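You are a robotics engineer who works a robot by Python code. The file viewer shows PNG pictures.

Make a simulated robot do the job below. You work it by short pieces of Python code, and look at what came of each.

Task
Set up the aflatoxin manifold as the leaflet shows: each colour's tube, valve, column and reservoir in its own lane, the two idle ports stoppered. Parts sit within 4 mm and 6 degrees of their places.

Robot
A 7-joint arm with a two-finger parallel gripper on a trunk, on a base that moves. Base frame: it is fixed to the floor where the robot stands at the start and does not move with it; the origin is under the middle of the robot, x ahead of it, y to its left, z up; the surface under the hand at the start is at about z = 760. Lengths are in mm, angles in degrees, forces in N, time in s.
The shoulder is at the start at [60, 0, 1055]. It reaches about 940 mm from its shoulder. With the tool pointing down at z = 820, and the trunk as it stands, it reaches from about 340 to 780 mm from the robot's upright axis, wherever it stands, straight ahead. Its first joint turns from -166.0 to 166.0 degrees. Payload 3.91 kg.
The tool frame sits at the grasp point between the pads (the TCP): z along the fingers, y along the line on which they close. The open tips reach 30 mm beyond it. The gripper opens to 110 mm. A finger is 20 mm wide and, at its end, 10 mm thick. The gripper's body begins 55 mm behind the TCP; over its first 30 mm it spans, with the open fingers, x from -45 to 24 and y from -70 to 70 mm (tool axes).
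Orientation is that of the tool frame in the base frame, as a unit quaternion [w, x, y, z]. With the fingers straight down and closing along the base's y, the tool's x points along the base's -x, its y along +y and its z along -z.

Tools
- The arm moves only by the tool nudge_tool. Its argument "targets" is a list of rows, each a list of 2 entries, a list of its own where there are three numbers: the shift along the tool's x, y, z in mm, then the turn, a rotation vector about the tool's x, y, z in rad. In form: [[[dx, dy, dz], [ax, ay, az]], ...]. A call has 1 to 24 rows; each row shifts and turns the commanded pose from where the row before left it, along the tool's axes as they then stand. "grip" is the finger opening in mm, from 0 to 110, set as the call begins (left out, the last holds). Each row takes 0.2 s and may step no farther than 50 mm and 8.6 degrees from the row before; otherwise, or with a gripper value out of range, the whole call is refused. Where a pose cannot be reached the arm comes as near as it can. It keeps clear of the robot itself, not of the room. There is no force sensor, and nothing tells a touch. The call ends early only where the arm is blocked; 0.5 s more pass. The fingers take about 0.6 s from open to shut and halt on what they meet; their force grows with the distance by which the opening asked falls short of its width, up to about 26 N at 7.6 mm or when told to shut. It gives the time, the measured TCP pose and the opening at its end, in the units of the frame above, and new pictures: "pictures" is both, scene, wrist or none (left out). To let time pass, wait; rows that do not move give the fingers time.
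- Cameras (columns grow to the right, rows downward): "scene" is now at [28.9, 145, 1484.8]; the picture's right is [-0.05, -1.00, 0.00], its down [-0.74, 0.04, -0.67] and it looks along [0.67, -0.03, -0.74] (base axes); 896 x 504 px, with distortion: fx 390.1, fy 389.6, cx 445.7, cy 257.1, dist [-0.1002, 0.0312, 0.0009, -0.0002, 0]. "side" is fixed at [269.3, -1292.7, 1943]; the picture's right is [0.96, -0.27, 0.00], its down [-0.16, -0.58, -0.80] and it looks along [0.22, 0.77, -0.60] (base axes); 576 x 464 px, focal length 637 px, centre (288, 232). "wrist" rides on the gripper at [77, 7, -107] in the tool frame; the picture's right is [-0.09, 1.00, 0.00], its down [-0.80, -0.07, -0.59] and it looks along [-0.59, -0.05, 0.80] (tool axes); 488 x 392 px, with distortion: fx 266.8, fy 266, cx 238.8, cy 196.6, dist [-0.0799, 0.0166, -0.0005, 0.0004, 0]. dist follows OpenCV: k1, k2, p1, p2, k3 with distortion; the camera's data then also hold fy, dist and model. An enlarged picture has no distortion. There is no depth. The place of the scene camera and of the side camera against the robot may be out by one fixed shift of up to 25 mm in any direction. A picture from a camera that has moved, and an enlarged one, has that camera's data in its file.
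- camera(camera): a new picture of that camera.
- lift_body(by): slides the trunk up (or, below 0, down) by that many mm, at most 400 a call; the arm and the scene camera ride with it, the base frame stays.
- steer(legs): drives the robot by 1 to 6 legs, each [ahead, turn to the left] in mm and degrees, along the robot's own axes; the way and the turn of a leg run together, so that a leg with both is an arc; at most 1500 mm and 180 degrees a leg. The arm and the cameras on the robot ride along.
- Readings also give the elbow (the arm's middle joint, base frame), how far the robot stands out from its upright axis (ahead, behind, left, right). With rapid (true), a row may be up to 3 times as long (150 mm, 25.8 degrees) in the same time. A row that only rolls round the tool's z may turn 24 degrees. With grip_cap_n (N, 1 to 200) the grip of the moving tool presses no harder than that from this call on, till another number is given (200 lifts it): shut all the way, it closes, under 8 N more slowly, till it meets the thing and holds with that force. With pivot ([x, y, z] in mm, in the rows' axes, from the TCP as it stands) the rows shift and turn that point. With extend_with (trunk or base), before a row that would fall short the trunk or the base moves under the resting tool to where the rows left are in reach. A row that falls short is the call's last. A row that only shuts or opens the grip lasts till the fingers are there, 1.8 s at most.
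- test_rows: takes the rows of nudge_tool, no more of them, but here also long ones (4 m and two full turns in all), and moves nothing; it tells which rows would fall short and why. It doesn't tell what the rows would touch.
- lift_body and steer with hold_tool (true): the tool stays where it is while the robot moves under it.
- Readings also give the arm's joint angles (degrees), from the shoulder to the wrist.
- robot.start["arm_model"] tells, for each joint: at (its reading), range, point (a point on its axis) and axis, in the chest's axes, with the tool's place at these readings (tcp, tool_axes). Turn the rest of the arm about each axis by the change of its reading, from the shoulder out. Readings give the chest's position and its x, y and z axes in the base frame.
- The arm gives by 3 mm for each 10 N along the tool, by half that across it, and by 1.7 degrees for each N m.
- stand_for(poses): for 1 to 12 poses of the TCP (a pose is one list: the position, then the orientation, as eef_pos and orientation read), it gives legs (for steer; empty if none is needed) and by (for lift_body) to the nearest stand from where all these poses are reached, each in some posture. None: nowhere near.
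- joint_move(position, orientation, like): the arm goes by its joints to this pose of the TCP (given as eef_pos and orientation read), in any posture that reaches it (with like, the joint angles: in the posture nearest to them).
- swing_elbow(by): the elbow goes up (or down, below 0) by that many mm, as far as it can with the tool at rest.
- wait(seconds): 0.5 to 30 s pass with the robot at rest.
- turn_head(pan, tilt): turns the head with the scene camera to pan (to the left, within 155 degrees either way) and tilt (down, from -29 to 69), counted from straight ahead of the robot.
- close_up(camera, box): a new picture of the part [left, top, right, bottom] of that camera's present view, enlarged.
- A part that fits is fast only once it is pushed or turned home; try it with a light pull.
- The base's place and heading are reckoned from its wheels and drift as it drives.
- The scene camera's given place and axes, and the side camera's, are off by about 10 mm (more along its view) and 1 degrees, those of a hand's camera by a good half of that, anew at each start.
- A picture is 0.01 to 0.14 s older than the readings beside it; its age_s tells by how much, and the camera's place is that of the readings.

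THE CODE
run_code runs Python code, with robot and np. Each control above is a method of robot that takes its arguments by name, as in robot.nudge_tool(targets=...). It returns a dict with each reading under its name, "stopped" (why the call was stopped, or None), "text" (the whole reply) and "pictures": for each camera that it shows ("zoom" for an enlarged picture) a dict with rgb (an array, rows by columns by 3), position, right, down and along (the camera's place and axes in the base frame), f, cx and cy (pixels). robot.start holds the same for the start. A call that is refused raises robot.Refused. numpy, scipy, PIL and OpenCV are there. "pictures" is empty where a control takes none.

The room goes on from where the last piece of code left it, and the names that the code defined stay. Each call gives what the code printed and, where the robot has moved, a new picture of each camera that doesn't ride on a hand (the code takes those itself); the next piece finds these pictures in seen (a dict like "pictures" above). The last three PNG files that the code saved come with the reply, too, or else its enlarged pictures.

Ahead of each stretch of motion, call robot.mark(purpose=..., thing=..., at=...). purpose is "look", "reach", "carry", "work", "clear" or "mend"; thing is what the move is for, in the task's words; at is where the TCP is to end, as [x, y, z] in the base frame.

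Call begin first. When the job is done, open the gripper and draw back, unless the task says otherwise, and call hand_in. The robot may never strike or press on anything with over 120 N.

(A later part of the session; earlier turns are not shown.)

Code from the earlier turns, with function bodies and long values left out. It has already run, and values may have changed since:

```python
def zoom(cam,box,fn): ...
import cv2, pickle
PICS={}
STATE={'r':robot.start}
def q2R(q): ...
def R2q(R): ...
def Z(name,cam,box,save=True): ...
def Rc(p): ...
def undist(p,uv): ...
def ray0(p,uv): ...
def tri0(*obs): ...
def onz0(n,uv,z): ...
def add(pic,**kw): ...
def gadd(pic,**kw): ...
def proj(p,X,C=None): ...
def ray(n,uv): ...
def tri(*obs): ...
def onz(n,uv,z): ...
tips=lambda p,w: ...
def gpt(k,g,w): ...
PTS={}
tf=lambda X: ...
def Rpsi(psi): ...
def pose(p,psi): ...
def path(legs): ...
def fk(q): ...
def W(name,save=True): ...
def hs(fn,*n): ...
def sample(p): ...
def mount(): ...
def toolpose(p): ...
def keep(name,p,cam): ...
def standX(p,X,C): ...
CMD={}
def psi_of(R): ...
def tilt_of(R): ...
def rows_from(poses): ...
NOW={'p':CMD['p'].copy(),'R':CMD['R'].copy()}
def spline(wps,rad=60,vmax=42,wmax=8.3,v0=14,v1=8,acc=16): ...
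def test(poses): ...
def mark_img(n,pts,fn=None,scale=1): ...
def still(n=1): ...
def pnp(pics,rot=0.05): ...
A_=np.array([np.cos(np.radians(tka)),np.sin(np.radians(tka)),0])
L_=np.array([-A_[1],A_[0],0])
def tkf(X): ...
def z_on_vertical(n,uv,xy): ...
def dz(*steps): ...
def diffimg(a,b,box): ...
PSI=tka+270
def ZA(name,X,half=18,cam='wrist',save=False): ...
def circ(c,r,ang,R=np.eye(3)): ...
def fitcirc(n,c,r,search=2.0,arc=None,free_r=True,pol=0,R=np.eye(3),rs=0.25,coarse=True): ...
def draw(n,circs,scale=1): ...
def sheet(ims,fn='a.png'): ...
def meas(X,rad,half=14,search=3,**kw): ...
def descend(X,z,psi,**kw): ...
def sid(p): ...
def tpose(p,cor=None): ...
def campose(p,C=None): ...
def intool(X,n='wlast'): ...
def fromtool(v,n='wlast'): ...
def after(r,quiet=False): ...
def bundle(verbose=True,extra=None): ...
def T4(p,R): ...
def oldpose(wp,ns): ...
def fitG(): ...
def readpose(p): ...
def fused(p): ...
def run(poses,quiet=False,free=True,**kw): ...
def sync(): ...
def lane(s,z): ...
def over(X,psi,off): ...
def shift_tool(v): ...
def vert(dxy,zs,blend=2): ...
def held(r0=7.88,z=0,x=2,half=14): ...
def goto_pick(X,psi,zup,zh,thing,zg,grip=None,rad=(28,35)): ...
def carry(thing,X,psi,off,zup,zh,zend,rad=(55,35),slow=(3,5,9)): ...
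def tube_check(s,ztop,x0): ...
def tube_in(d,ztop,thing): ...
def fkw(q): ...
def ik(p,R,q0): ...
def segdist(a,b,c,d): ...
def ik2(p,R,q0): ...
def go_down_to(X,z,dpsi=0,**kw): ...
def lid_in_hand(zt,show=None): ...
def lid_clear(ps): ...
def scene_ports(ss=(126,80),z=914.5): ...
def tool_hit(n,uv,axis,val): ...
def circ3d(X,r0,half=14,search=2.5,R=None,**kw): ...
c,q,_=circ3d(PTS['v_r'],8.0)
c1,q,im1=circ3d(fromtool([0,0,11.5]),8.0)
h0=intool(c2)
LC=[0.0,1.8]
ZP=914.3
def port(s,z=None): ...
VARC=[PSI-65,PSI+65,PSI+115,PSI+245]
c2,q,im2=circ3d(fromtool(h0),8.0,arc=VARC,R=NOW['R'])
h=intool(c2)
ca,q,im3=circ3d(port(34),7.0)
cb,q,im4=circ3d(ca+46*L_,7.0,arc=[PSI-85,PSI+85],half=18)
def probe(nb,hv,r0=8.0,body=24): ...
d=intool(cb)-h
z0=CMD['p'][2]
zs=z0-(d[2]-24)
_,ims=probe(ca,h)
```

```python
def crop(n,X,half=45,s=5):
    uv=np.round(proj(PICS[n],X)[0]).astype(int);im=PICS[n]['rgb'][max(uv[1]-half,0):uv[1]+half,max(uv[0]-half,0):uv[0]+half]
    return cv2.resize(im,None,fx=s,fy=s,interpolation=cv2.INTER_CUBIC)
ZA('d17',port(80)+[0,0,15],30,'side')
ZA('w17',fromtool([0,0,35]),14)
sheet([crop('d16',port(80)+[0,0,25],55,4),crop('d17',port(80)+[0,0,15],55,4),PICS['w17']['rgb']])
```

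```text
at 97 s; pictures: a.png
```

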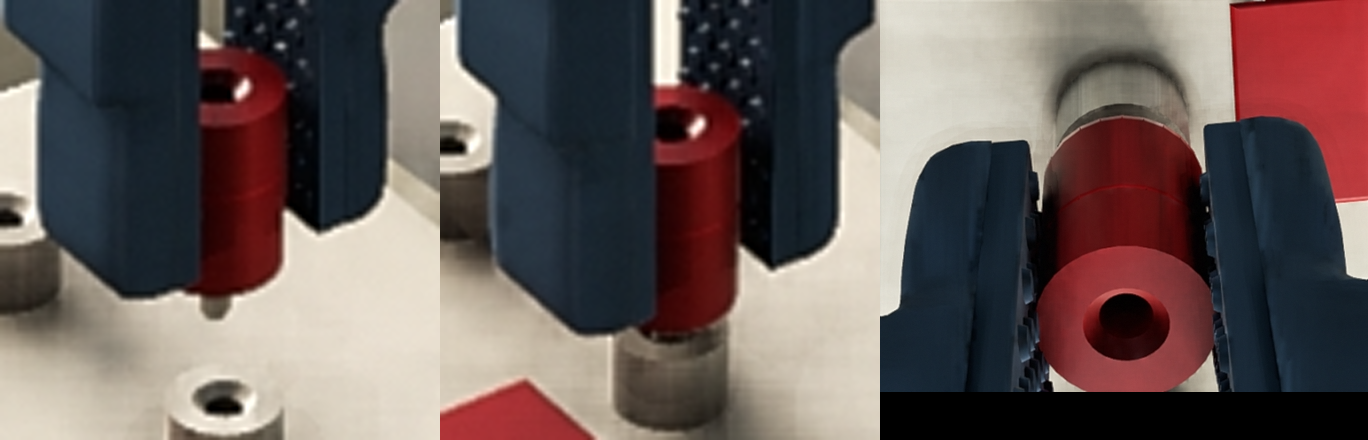

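```python
robot.mark(purpose='work',thing='red valve',at=[float(CMD['p'][0]),float(CMD['p'][1]),949])
z0=CMD['p'][2]
run(vert([0,0],[z0-2.5,z0-4.5]),free=False)
_,ims=probe(ca,h)
ZA('d17',port(80)+[0,0,15],30,'side');ZA('w17',fromtool([0,0,35]),14)
sheet([crop('d17',port(80)+[0,0,15],55,4),PICS['w17']['rgb']])
```

```text
t=97.2 cmd [672.4   84.72 944.98] err [ 0.45 -0.21  5.17] psi 288.78 tilt [0.22 0.07] grip 14.8 q [-7, 12, 8, 134, -3, 35, -72]
  landmark in tool [46.55 -0.22 37.18] q 0.96 part [ 0.48 -0.11 11.94] q 0.79 top above landmark 25.24 cmd z - landmark dist 907.80 side -0.09213666798100281 46.06694645730279
at 97 s; pictures: scene, side, a.png
```

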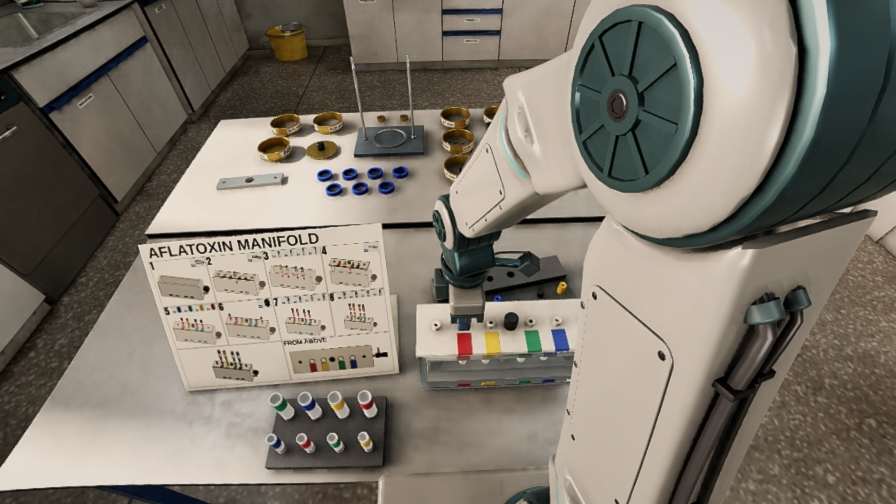

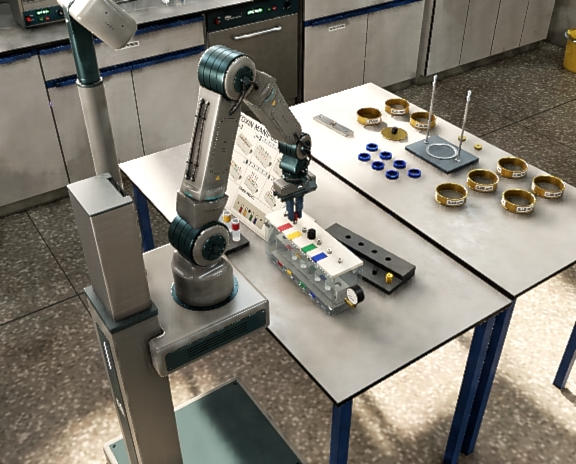

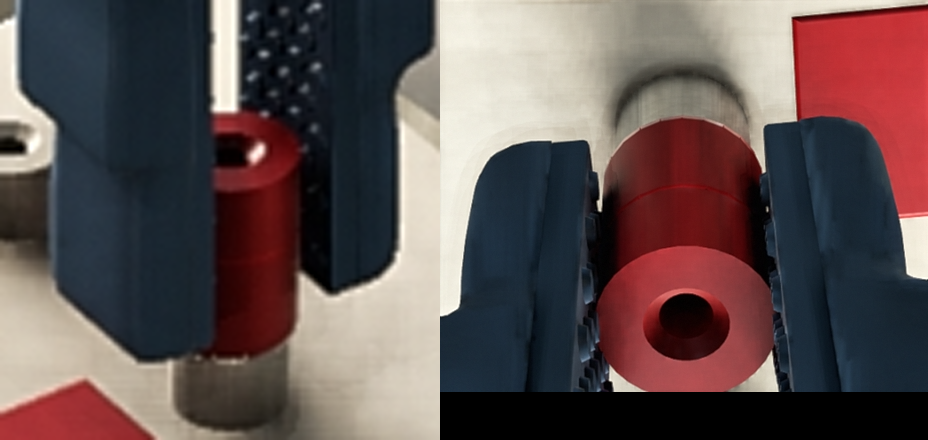

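```python
z0=CMD['p'][2]
run(vert([0,0],[z0-2,z0-4]),free=False)
_,ims=probe(ca,h)
ZA('d17',port(80)+[0,0,15],30,'side');ZA('w17',fromtool([0,0,35]),14)
sheet([crop('d17',port(80)+[0,0,15],55,4),PICS['w17']['rgb']])
```

```text
t=97.8 cmd [672.4   84.72 940.98] err [ 0.36 -0.22  9.14] psi 288.78 tilt [0.32 0.13] grip 14.8 q [-7, 12, 8, 134, -3, 34, -71]
  landmark in tool [46.55 -0.23 35.83] q 0.94 part [ 0.53 -0.1  11.86] q 0.74 top above landmark 23.98 cmd z - landmark dist 905.13 side -0.14881261396266438 46.017322605483066
at 98 s; pictures: scene, side, a.png
```

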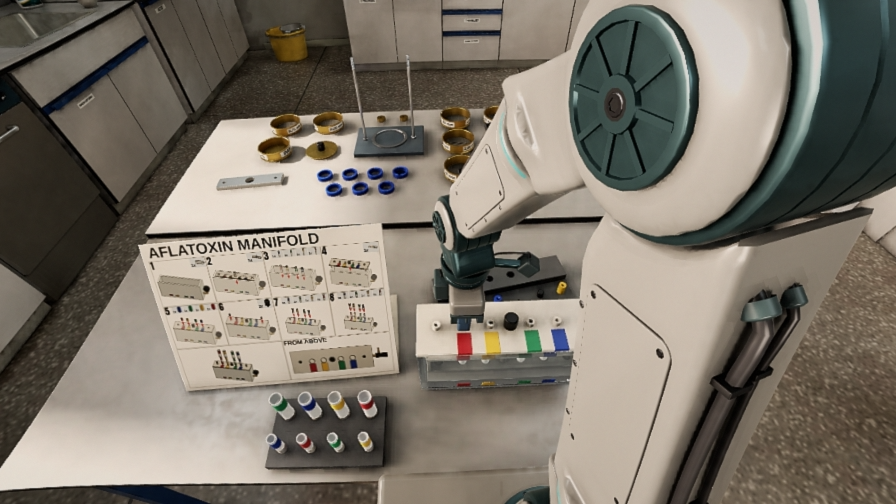

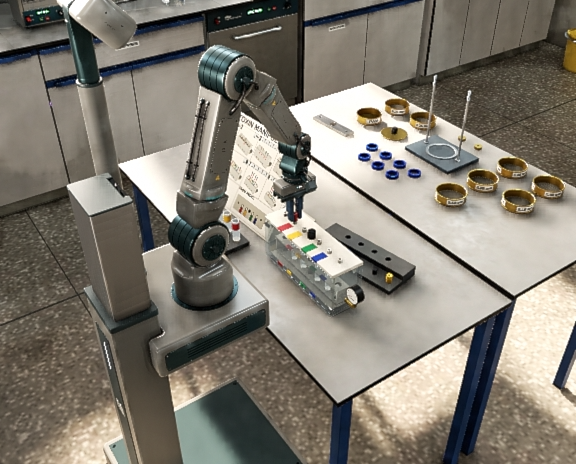

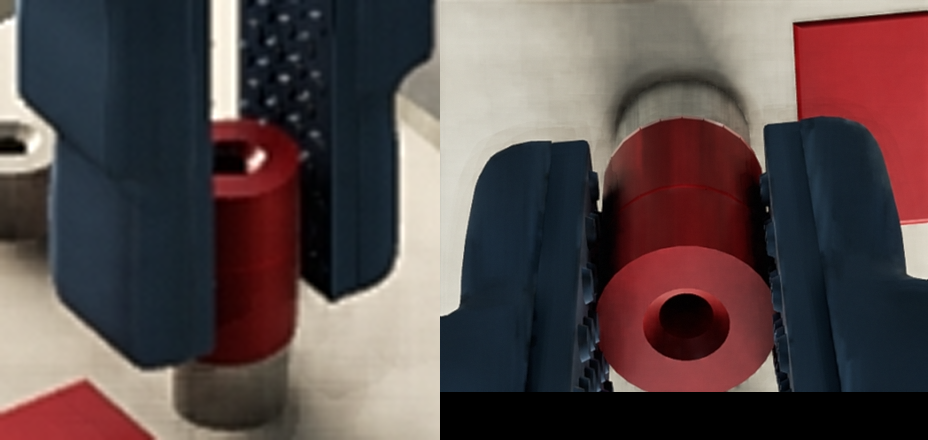

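```python
b4=scene_ports((126,))
run(vert([0,0],[946,950.4]),free=False)
_,ims=probe(ca,h);print(b4,scene_ports((126,)));sheet(ims)
```

```text
t=98.4 cmd [672.4   84.72 950.4 ] err [ 1.07 -0.4  -0.37] psi 288.77 tilt [-0.06 -0.03] grip 14.8 q [-7, 12, 8, 134, -3, 35, -72]
  landmark in tool [46.55 -0.2  35.86] q 0.93 part [ 0.51 -0.11 11.88] q 0.77 top above landmark 23.97 cmd z - landmark dist 914.55 side 0.06608682419523663 46.04056138019208
[[  1.03 127.09 914.5 ]] [[  1.23 127.17 914.5 ]]
at 98 s; pictures: scene, side, a.png
```

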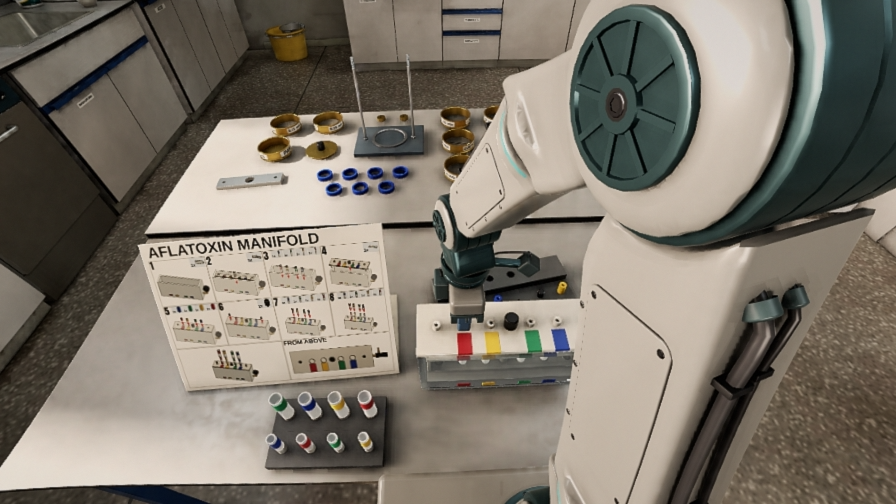

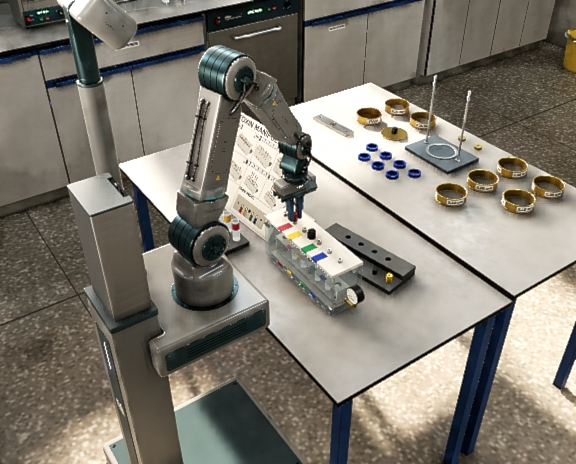

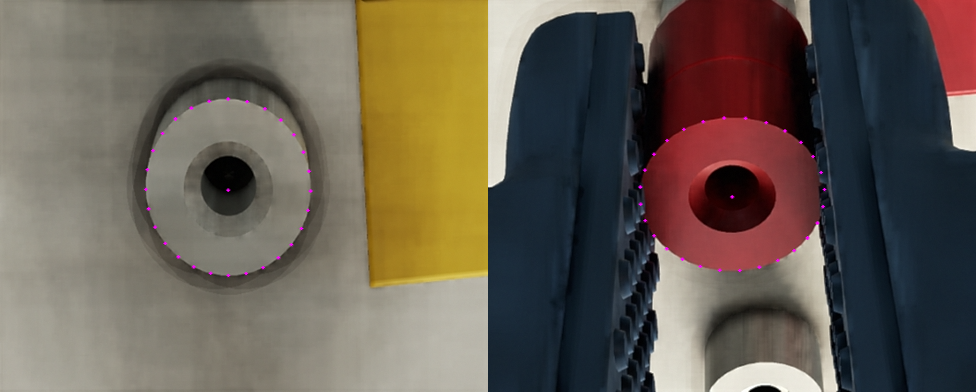

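```python
def release(thing,grip=28,zup=992):
    robot.mark(purpose='clear',thing=thing,at=[float(CMD['p'][0]),float(CMD['p'][1]),float(zup)])
    return run(dz(-1.0),grip=grip,free=False)
def varc(): a=psi_of(NOW['R']);return [a-65,a+65,a+115,a+245]
def valve_fetch(k,name,s,psi=None,zup=992):
    psi=psi or PSI
    goto_pick(PTS[k],psi,zup,850,name,813,rad=(25,45))
    c,q,im0=circ3d(PTS[k],8.0,search=3);print('seen',c-PTS[k],q);assert q>0.8
    go_down_to(c,c[2]+11.5)
    run(still(),grip=0)
    c2,q,im1=circ3d(fromtool([0,0,11.8]),8.0,arc=varc());h0=intool(c2);print('held',h0,q);assert q>0.5 and 13.5<STATE['r']['grip_width']<16
    carry(name,port(s),PSI,h0,1008,970,950,rad=(55,30))
    c2,q,im2=circ3d(fromtool(h0),8.0,arc=VARC,R=NOW['R']);h=intool(c2);print('held',h,q)
    cb,q,im4=circ3d(port(s),7.0,arc=[PSI-85,PSI+85],half=18,search=3);print('port',tkf(cb),q,intool(cb))
    return h,cb,[im2,im4]
LC=[0.9,2.2];ZP=913.8
release('red valve')
h,cb,ims=valve_fetch('v_y','yellow valve',34)
ca,q,im3=circ3d(cb-68*L_,7.0);print('neighbour',tkf(ca),q,tkf(cb)-tkf(ca));sheet(ims+[im3])
```

```text
t=99.2 cmd [672.4   84.72 949.4 ] err [ 0.21  0.02 -0.2 ] psi 288.81 tilt [-0.05 -0.01] grip 27.8 q [-7, 12, 8, 134, -3, 35, -72]
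t=102.3 cmd [897.51 -84.12 850.  ] err [ 0.23  1.13 -1.38] psi 288.83 tilt [-0.05  0.06] grip 27.8 q [16, 41, 0, 104, 1, 35, -106]
seen [-0.14  0.83  0.14] 0.9888888888888889
t=103.4 cmd [897.24 -83.92 814.31] err [ 0.72 -0.03 -1.32] psi 288.75 tilt [-0.07  0.05] grip 27.8 q [17, 45, 0, 104, 0, 31, -106]
t=104.0 cmd [897.24 -83.92 814.31] err [ 0.72  0.07 -1.52] psi 288.75 tilt [-0.07  0.05] grip 15.0 q [17, 45, 0, 104, 0, 31, -106]
held [-1.06 -0.06 11.87] 1.0
t=107.6 cmd [687.33  39.14 970.  ] err [-0.94 -0.49  0.24] psi 288.83 tilt [-0.14 -0.02] grip 14.7 q [0, 7, 7, 134, -1, 38, -81]
held [-0.75 -0.08 11.89] 0.6515151515151515
port [  2.05  36.97 913.24] 1.0 [-1.88 -1.91 56.89]
neighbour [  2.2  -31.49 914.29] 0.8111111111111111 [-0.15 68.46 -1.05]
at 108 s; pictures: scene, side, a.png
```

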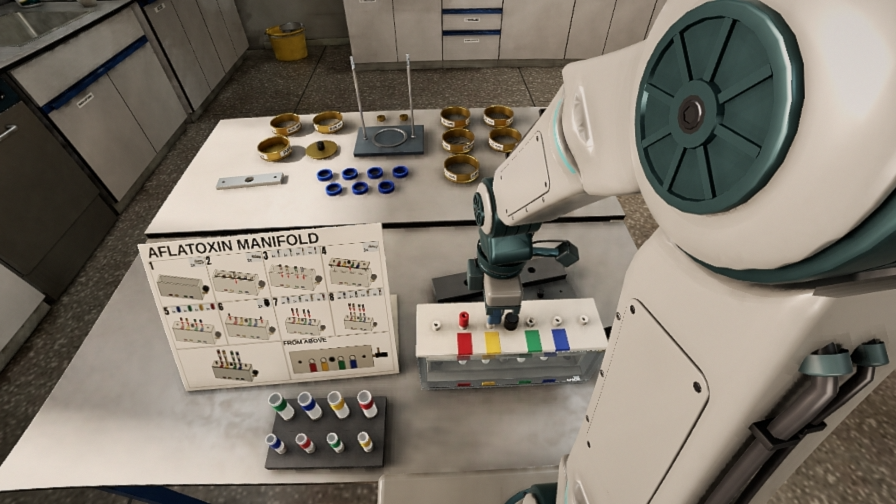

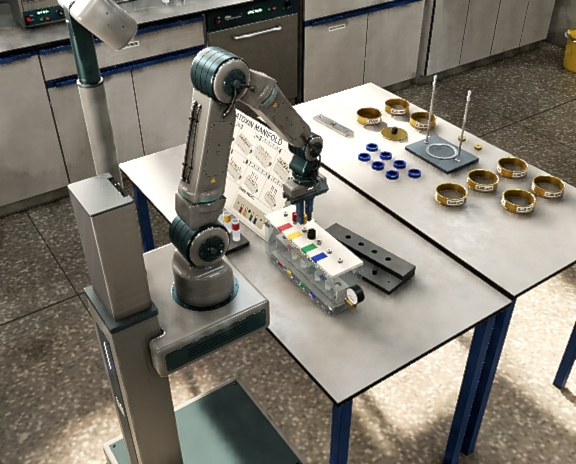

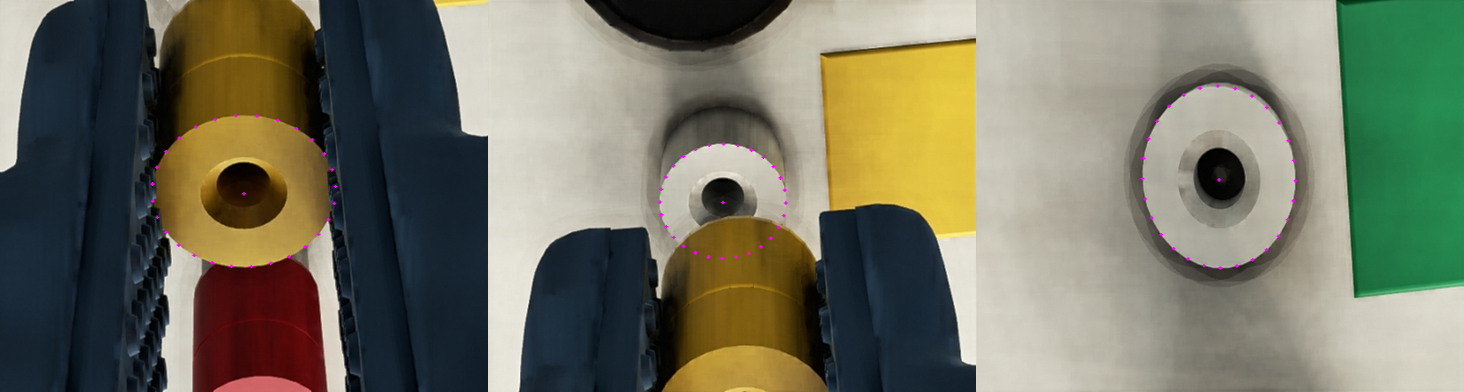

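```python
def press_in(name,h,cb,body,lm,pressmm=8.3,pull=1.7):
    d=intool(cb)-h;z0=CMD['p'][2];zs=z0-(d[2]-body);print('offset',d,'seat cmd',zs);assert np.linalg.norm(d[:2])<4
    lm()
    zz=[z for z in np.arange(z0-5,zs+12,-5)]+[zs+10.5,zs+7.5,zs+4.5,zs+1,zs-2.5,zs-5.5,zs-pressmm+1,zs-pressmm]
    run(vert(shift_tool(d),zz),free=False)
    v,ims=lm()
    return zs,v,ims
def pull(name,zs,lm,pull=1.7):
    robot.mark(purpose='work',thing=name,at=[float(CMD['p'][0]),float(CMD['p'][1]),float(zs)])
    run(vert([0,0],[zs-2.5,zs+pull]),free=False)
    return lm()
lm=lambda:probe(ca,h)
zs,v,ims=press_in('yellow valve',h,cb,24,lm)
if v<24.3: v,ims=pull('yellow valve',zs,lm)
ZA('d17',port(34)+[0,0,15],30,'side');sheet(ims+[crop('d17',port(34)+[0,0,15],49,4)])
```

```text
offset [-1.13 -1.83 45.  ] seat cmd 949.0045404476673
  landmark in tool [66.57 -2.18 55.91] q 0.82 part [-0.8  -0.06 11.93] q 0.70 top above landmark 44.02 cmd z - landmark dist 914.05 side -1.9015109419403986 67.34856203794007
t=109.5 cmd [688.7  40.8 940.7] err [-0.1  -1.36  8.22] psi 288.86 tilt [-0.06 -0.04] grip 14.7 q [0, 11, 7, 135, -2, 35, -80]
  landmark in tool [67.18 -0.23 35.8 ] q 0.82 part [-0.86 -0.08 11.98] q 0.73 top above landmark 23.79 cmd z - landmark dist 904.93 side -0.03294692544924873 68.04785795884936
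t=110.2 cmd [688.7  40.8 950.7] err [ 0.03 -1.32 -1.69] psi 288.84 tilt [-0.29 -0.1 ] grip 14.7 q [0, 10, 7, 135, -2, 35, -80]
  landmark in tool [67.19 -0.22 35.86] q 0.82 part [-0.87 -0.09 11.99] q 0.70 top above landmark 23.87 cmd z - landmark dist 914.84 side 0.09349323552894606 68.06260430907543
at 110 s; pictures: scene, side, a.png
```

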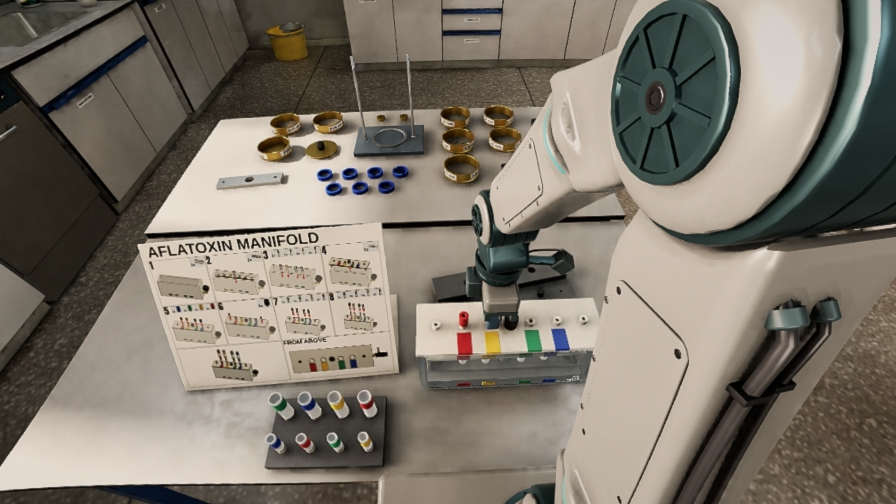

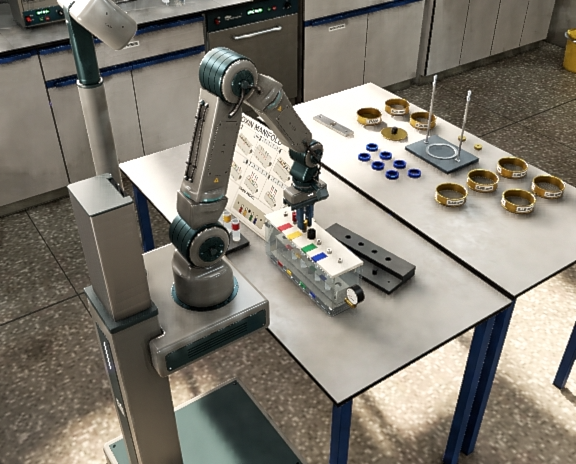

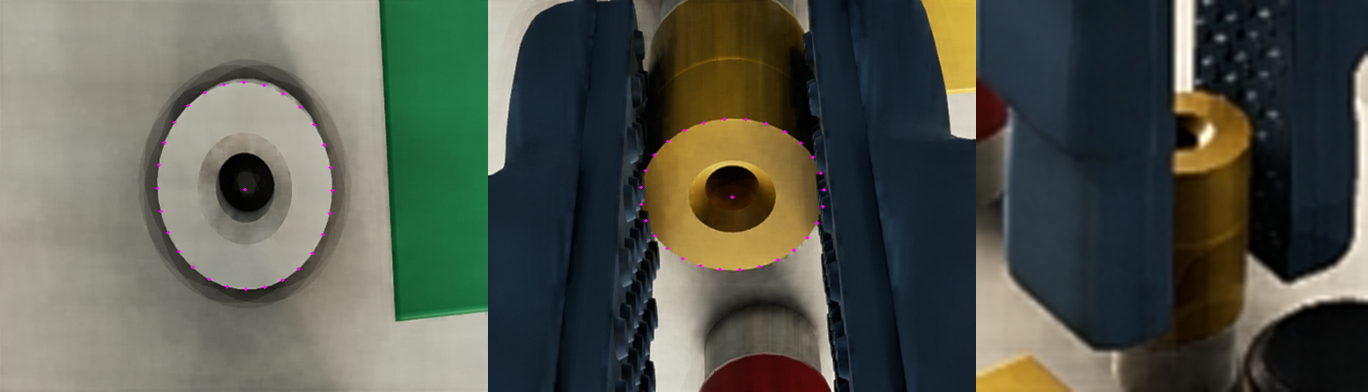

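```python
def learn(s,h):
    t=tkf(CMD['p']+CMD['R']@np.array([h[0],h[1],0]));LC[:]=[t[0],t[1]-s];print('LC',np.array(LC))
learn(34,h)
release('yellow valve')
h,cb,ims=valve_fetch('v_b','blue valve',-80)
ca,q,im3=circ3d(cb-46*L_,7.0);print('neighbour',tkf(ca),q,tkf(cb)-tkf(ca));sheet(ims+[im3])
```

```text
LC [2.76 3.02]
t=110.9 cmd [688.7  40.8 949.7] err [ 0.08 -0.12 -0.67] psi 288.79 tilt [0.19 0.03] grip 28.6 q [0, 10, 7, 135, -2, 34, -80]
t=113.3 cmd [821.94  45.07 850.  ] err [ 1.7  -1.1   0.05] psi 288.86 tilt [0.09 0.02] grip 28.6 q [2, 36, 3, 114, -3, 30, -86]
seen [-1.35  1.15 -1.78] 1.0
t=114.4 cmd [819.66  46.83 811.66] err [ 1.42 -0.63  0.71] psi 288.81 tilt [0.21 0.01] grip 28.6 q [2, 41, 3, 114, -4, 25, -86]
t=115.0 cmd [819.66  46.83 811.66] err [ 0.27 -0.26  0.29] psi 288.86 tilt [ 0.24 -0.  ] grip 14.9 q [2, 41, 3, 114, -4, 25, -85]
held [0.36 0.14 9.94] 0.8939393939393939
t=118.2 cmd [725.53 -65.91 970.  ] err [ 0.43  0.03 -0.64] psi 288.83 tilt [ 0.2  -0.05] grip 14.8 q [13, 8, 0, 133, 0, 38, -102]
held [ 0.29 -0.02 10.08] 0.6363636363636364
port [  1.86 -76.71 913.45] 1.0 [-0.07  1.43 56.2 ]
neighbour [   2.   -122.79  913.31] 0.9333333333333333 [-0.14 46.07  0.13]
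at 118 s; pictures: scene, side, a.png
```

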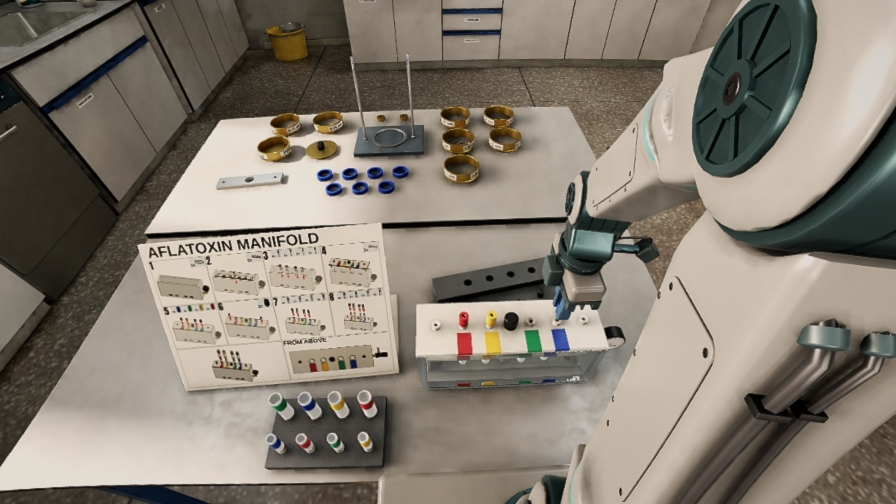

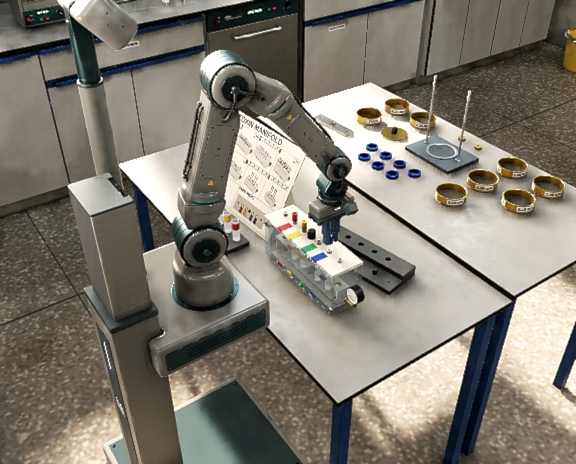

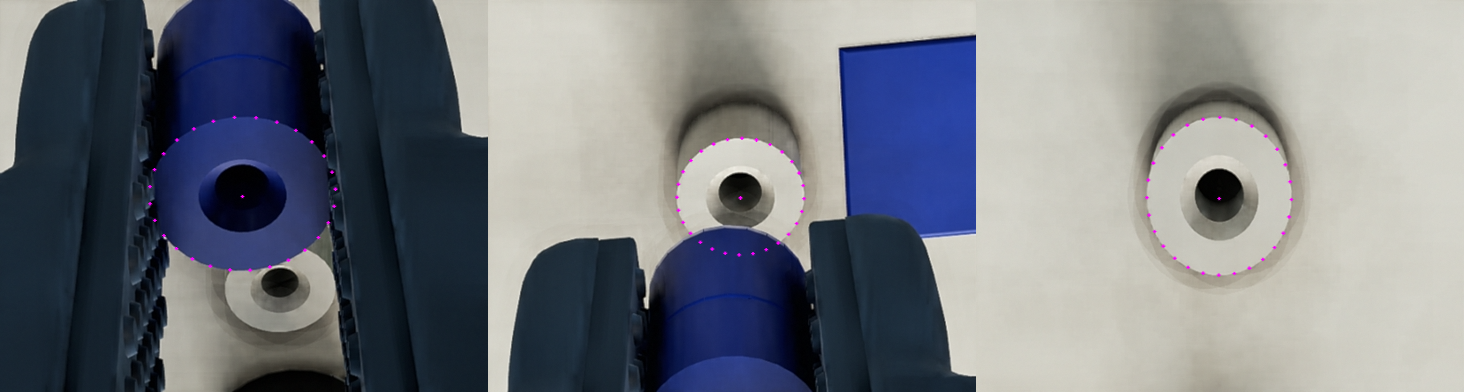

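```python
zs,v,ims=press_in('blue valve',h,cb,24,lm)
if v<24.4: v,ims=pull('blue valve',zs,lm)
ZA('d17',port(-80)+[0,0,15],30,'side');sheet(ims+[crop('d17',port(-80)+[0,0,15],49,4)])
```

```text
offset [-0.36  1.45 46.12] seat cmd 947.8839462345459
  landmark in tool [45.99  1.22 56.44] q 0.92 part [ 0.22 -0.02 10.2 ] q 0.62 top above landmark 46.16 cmd z - landmark dist 913.64 side 1.1816644774288834 45.868039196271354
t=120.4 cmd [724.04 -66.04 939.58] err [ 0.58 -1.04  8.99] psi 288.72 tilt [ 0.43 -0.07] grip 14.8 q [13, 11, 0, 135, 0, 34, -101]
  landmark in tool [45.99 -0.32 34.58] q 0.89 part [ 0.29 -0.04 10.07] q 0.65 top above landmark 24.34 cmd z - landmark dist 905.17 side -0.28866911274150586 45.79626841354331
t=121.0 cmd [724.04 -66.04 949.58] err [ 0.81 -1.57 -0.44] psi 288.77 tilt [ 0.2  -0.12] grip 14.8 q [13, 11, 0, 135, 0, 34, -101]
  landmark in tool [46.01 -0.27 34.42] q 0.91 part [ 0.35 -0.06  9.95] q 0.67 top above landmark 24.32 cmd z - landmark dist 915.31 side -0.14087429800342427 45.73214787629774
at 121 s; pictures: scene, side, a.png
```

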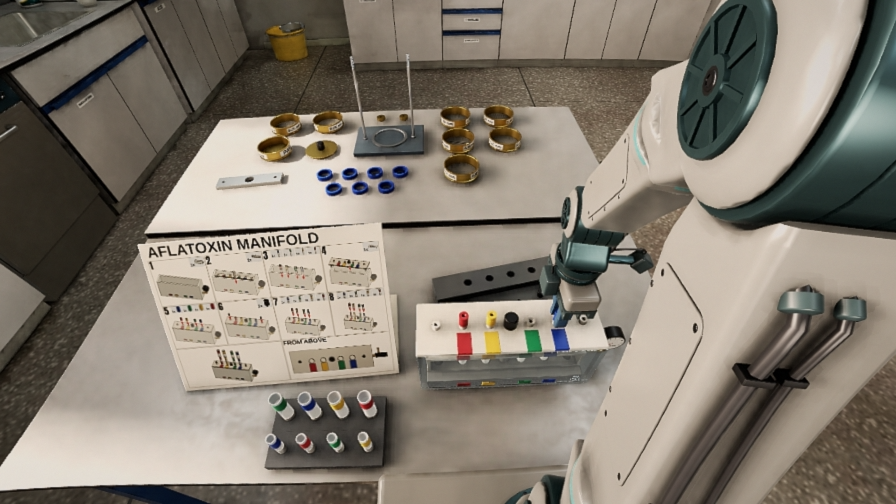

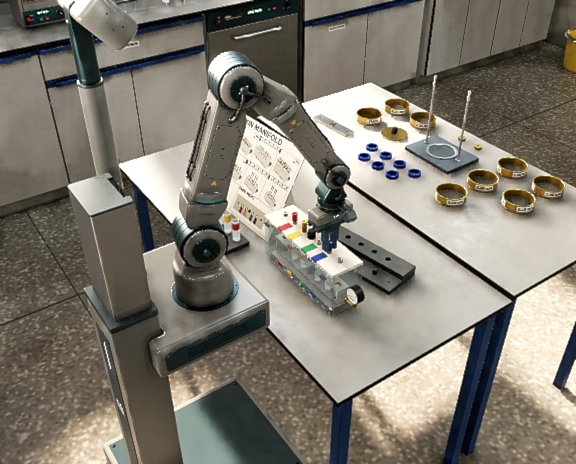

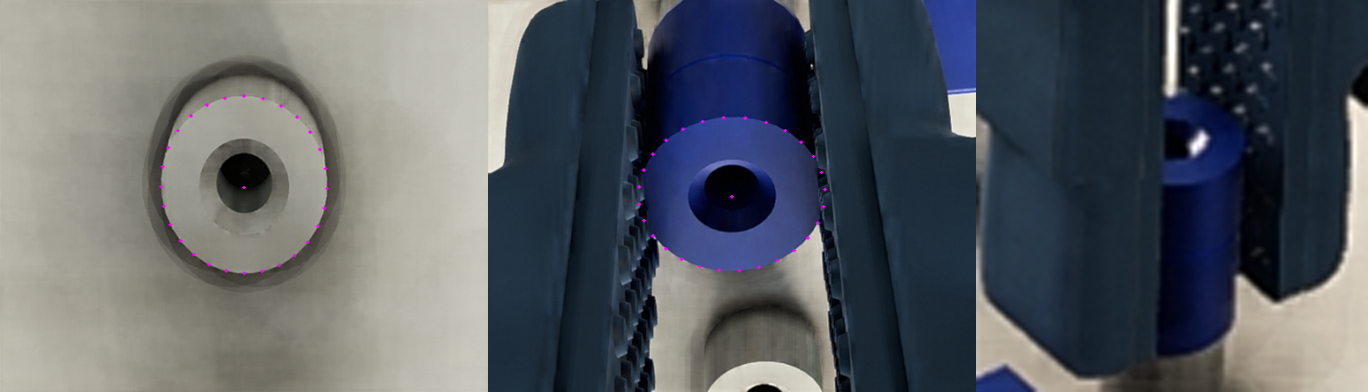

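```python
release('blue valve')
fitG();p0=CMD['p'].copy();X=PTS['v_g']
ps=spline([((p0[0],p0[1],992),PSI),((X[0],X[1],992),368),((X[0],X[1],813),368)],rad=[25,45])
r=robot.test_rows(targets=rows_from(ps));print(len(ps),r['text'])
if 'every row' in r['text']:
    goto_pick(X,368,992,850,'green valve',813,rad=(25,45))
    c,q,im0=circ3d(X,8.0,search=3);print('seen',c-X,q)
    W('w15',False);ZA('d18',fromtool([0,0,-30]),110,'side');sheet([im0,PICS['w15']['rgb'],PICS['d18']['rgb']])
```

```text
t=121.7 cmd [724.04 -66.04 948.58] err [0.16 0.89 0.69] psi 288.83 tilt [ 0.17 -0.14] grip 27.8 q [12, 11, 0, 135, 0, 34, -101]
17 every row is in reach
t=125.3 cmd [771.73 131.33 850.  ] err [-0.18 -0.54 -0.58] psi 7.95 tilt [ 0.26 -0.16] grip 27.8 q [-2, 36, 13, 116, -16, 30, -142]
seen [-0.99  1.91 -0.9 ] 0.9222222222222223
at 125 s; pictures: scene, side, a.png
```

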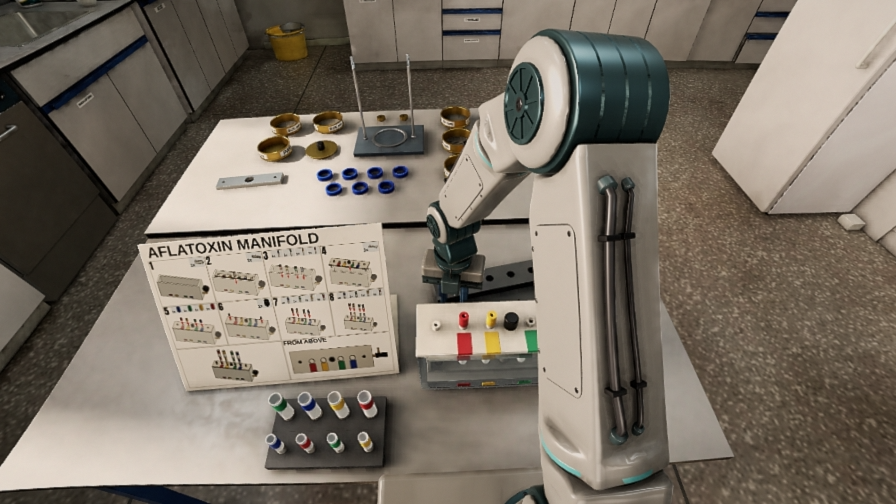

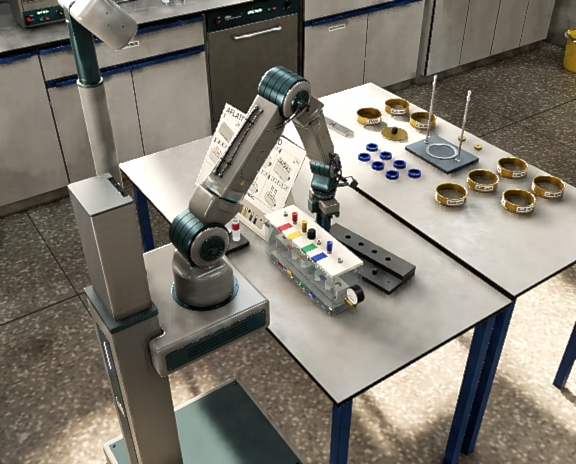

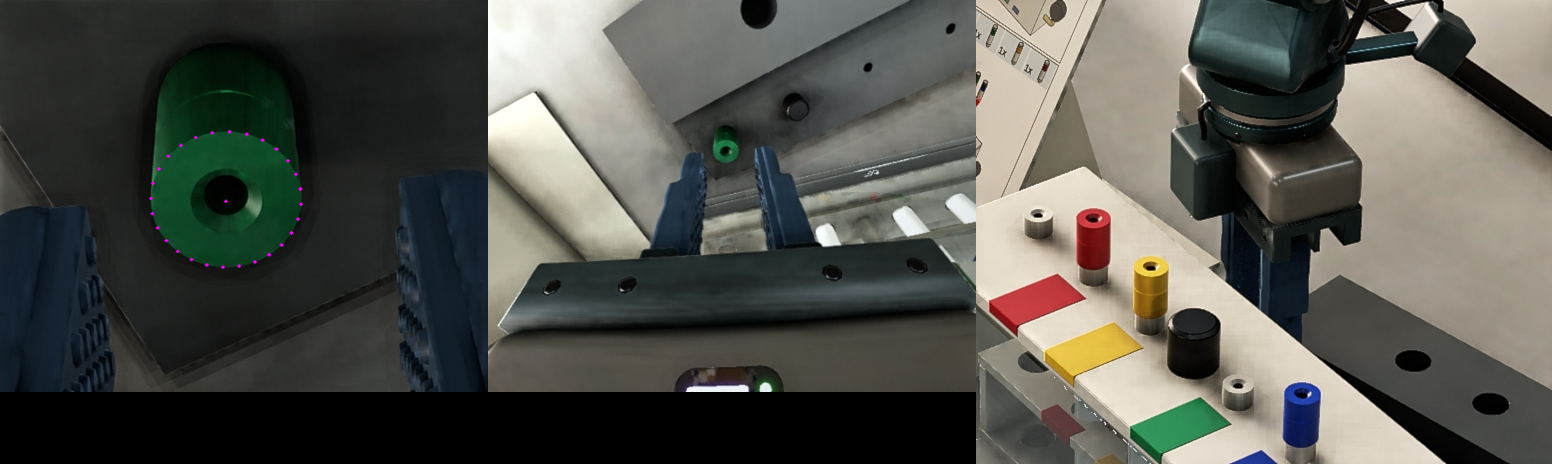

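```python
go_down_to(c,801.6+12,dpsi=6)
run(still(),grip=0)
c2,q,im1=circ3d(fromtool([0,0,11.8]),8.0,arc=varc());h0=intool(c2);print('held',h0,q);assert q>0.5 and 13.5<STATE['r']['grip_width']<16
LC=[2.0,3.1]
carry('green valve',port(-34),PSI,h0,1008,970,950,rad=(50,30))
c2,q,im2=circ3d(fromtool(h0),8.0,arc=VARC,R=NOW['R']);h=intool(c2);print('held',h,q)
cb,q,im4=circ3d(port(-34),7.0,arc=[PSI-85,PSI+85],half=18,search=3);print('port',tkf(cb),q,intool(cb))
ca,q,im3=circ3d(cb-46*L_+[0,0,24],8.0);print('neighbour',tkf(ca),q,tkf(cb)-tkf(ca));sheet([im2,im4,im3])
```

```text
t=126.5 cmd [770.84 133.53 813.92] err [-0.18 -1.17 -0.84] psi 13.72 tilt [0.22 0.16] grip 27.8 q [-2, 41, 13, 116, -20, 25, -144]
t=127.0 cmd [770.84 133.53 813.92] err [-0.17 -1.07 -0.64] psi 13.72 tilt [0.23 0.16] grip 14.6 q [-2, 41, 13, 116, -20, 25, -144]
held [-0.19 -0.11 12.32] 0.6818181818181818
t=131.4 cmd [709.81 -23.17 970.  ] err [-0.4   0.81 -1.27] psi 289.00 tilt [ 0.23 -0.18] grip 14.5 q [10, 8, 7, 134, -2, 38, -92]
held [-0.1  -0.11 12.16] 0.6818181818181818
port [  1.38 -32.04 913.33] 0.9302325581395349 [ 1.21  0.61 55.98]
neighbour [  1.45 -78.09 936.97] 0.9777777777777777 [ -0.07  46.06 -23.64]
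at 131 s; pictures: scene, side, a.png
```

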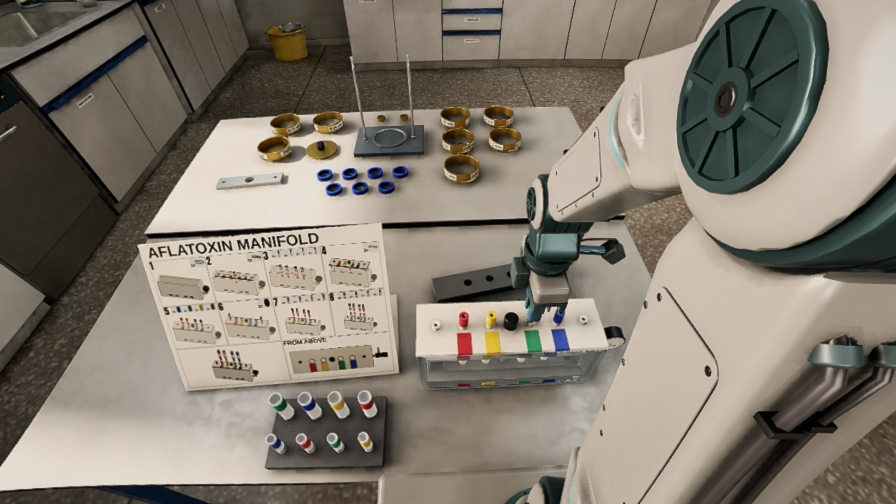

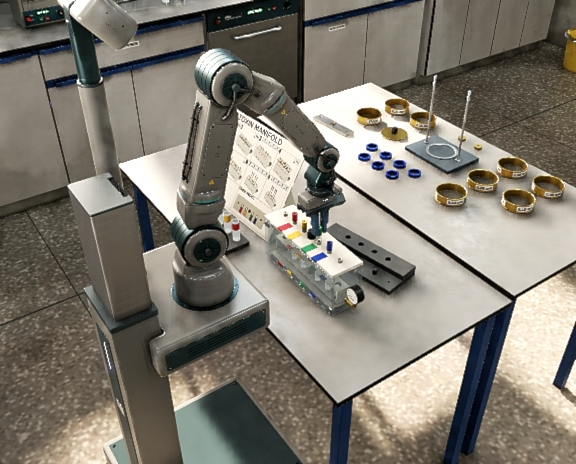

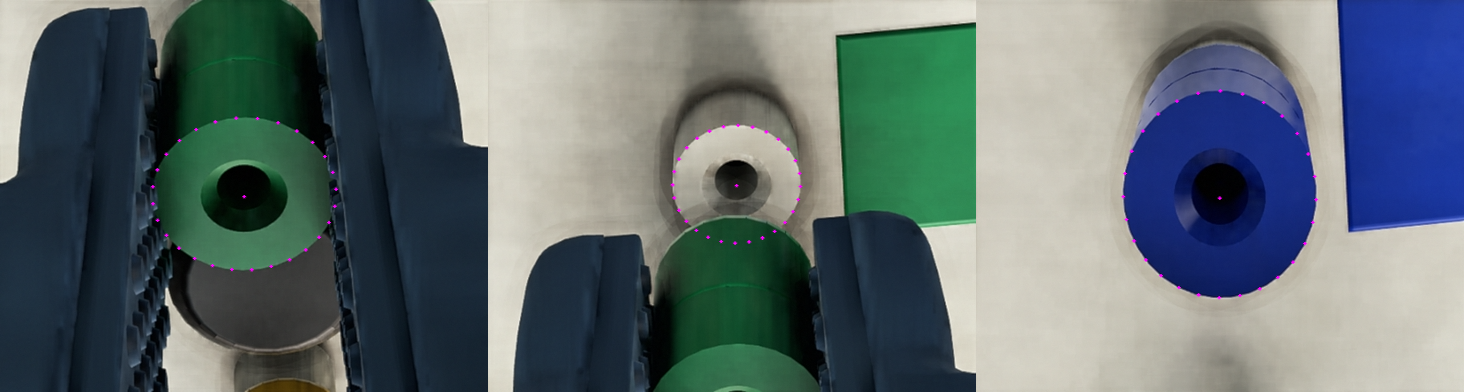

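```python
def probe(nb,hv,r0=8.0,rl=7.0,**kw):
    ca,q,im1=circ3d(nb,rl,**kw);a=intool(ca)
    c2,q2,im2=circ3d(fromtool(hv),r0,arc=varc(),R=NOW['R'],search=1.5);h=intool(c2)
    dzv=(c2-ca)[2]
    print('  landmark',a,'q %.2f'%q,'part',h,'q %.2f'%q2,'top above landmark %.2f'%dzv,'cmdz-dist %.2f'%(CMD['p'][2]-(NOW['p']-ca)[2]),'side %.2f %.2f'%((c2-ca)@A_,(c2-ca)@L_))
    return dzv,[im1,im2]
lm=lambda:probe(ca,h,8.0,8.0)
zs,v,ims=press_in('green valve',h,cb,24,lm)
if v<0.7: v,ims=pull('green valve',zs,lm)
ZA('d17',port(-34)+[0,0,15],30,'side');sheet(ims+[crop('d17',port(-34)+[0,0,15],49,4)])
```

```text
offset [ 1.31  0.72 43.82] seat cmd 950.1843051976537
  landmark [47.37  0.54 32.45] q 0.98 part [-0.1  -0.11 12.16] q 0.71 top above landmark 20.10 cmdz-dist 937.75 side 0.53 47.55
t=133.3 cmd [709.56 -24.64 941.88] err [-0.08  0.5   8.08] psi 289.19 tilt [0.34 0.01] grip 14.5 q [11, 10, 6, 136, -2, 34, -92]
  landmark [45.44 -0.07 12.56] q 0.96 part [ 0.67 -0.12 11.17] q 0.68 top above landmark 1.31 cmdz-dist 929.40 side -0.16 44.77
at 133 s; pictures: scene, side, a.png
```

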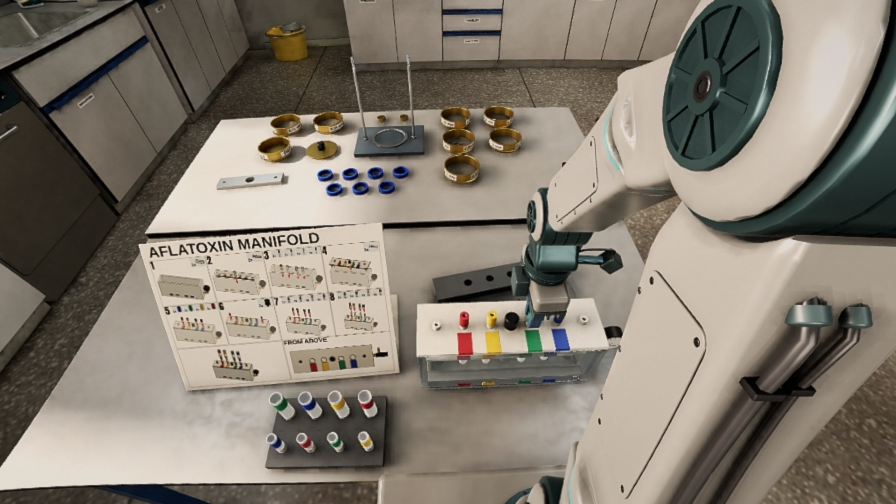

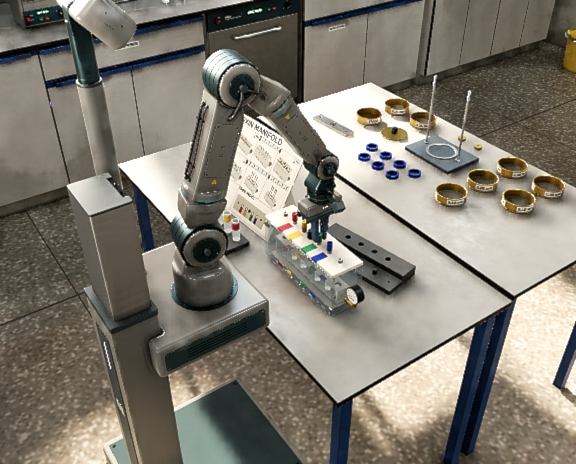

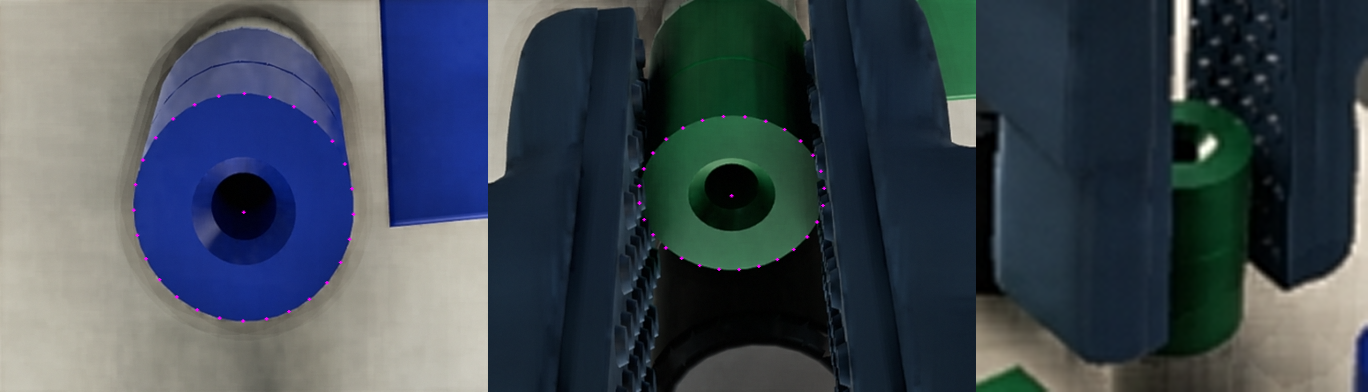

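```python
v,ims=pull('green valve',zs,lm)
ZA('d17',port(-34)+[0,0,15],30,'side');sheet(ims+[crop('d17',port(-34)+[0,0,15],49,4)])
```

```text
t=133.9 cmd [709.56 -24.64 951.88] err [ 0.26  0.5  -1.24] psi 289.06 tilt [ 0.2  -0.22] grip 14.5 q [10, 10, 6, 136, -2, 34, -92]
  landmark [45.41 -0.06 12.61] q 0.97 part [ 0.67 -0.08 11.21] q 0.71 top above landmark 1.19 cmdz-dist 939.49 side -0.09 44.75
at 134 s; pictures: scene, side, a.png
```

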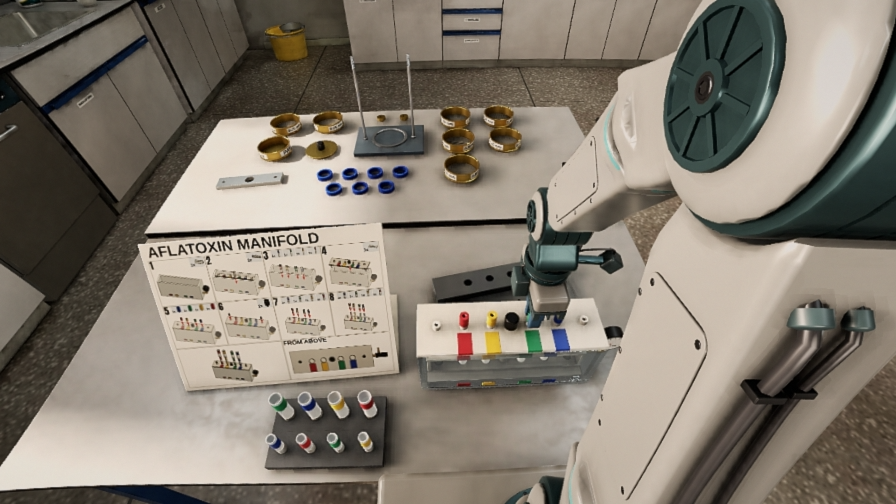

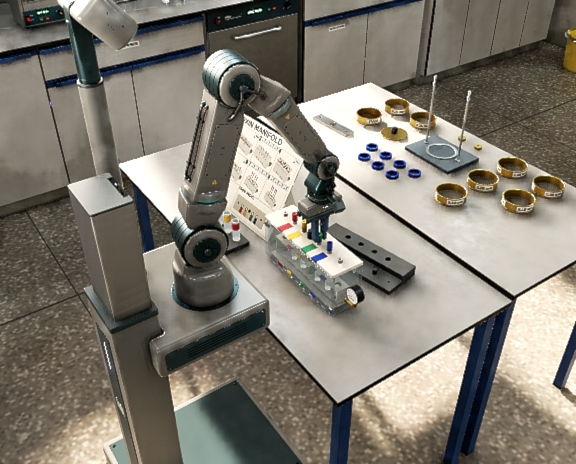

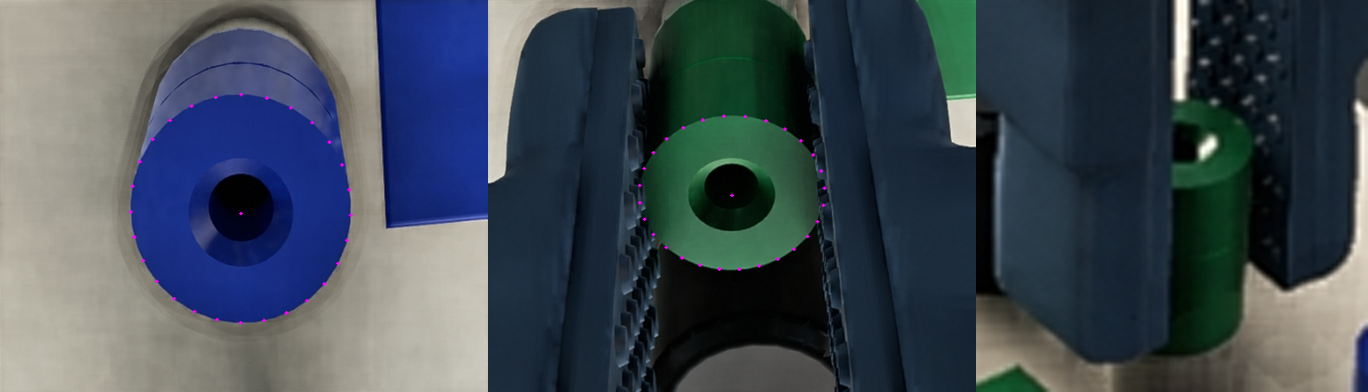

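```python
release('green valve')
cg,q,im1=circ3d(fromtool([0,0,12.5]),8.0);cbv,q2,im2=circ3d(ca,8.0);print('green-blue',tkf(cg)-tkf(cbv),q,q2)
goto_pick(PTS['s_1'],PSI,992,840,'stopper',811,rad=(25,45))
n='st1';ZA(n,PTS['s_1'],14)
def boost(im,g=0.5): return (255*(im/255.)**g).astype(np.uint8)
c,r,q=fitcirc(n,PTS['s_1'],7,3,rs=1);print(c-PTS['s_1'],r,q)
W('w16',False);sheet([boost(draw(n,[(c,r)])),boost(PICS[n]['rgb']),PICS['w16']['rgb']])
```

```text
t=134.5 cmd [709.56 -24.64 950.88] err [ 0.47  0.28 -0.8 ] psi 288.96 tilt [0.11 0.26] grip 28.5 q [11, 10, 6, 136, -2, 34, -93]
green-blue [-0.06 45.38  0.89] 0.9555555555555556 0.9666666666666667
t=137.0 cmd [796.5   88.07 840.  ] err [0.38 0.84 1.17] psi 289.00 tilt [0.01 0.31] grip 28.5 q [-2, 37, 5, 116, -6, 28, -78]
[-0.28  0.65  0.  ] 6.924880307865364 0.5444444444444444
at 137 s; pictures: scene, side, a.png
```

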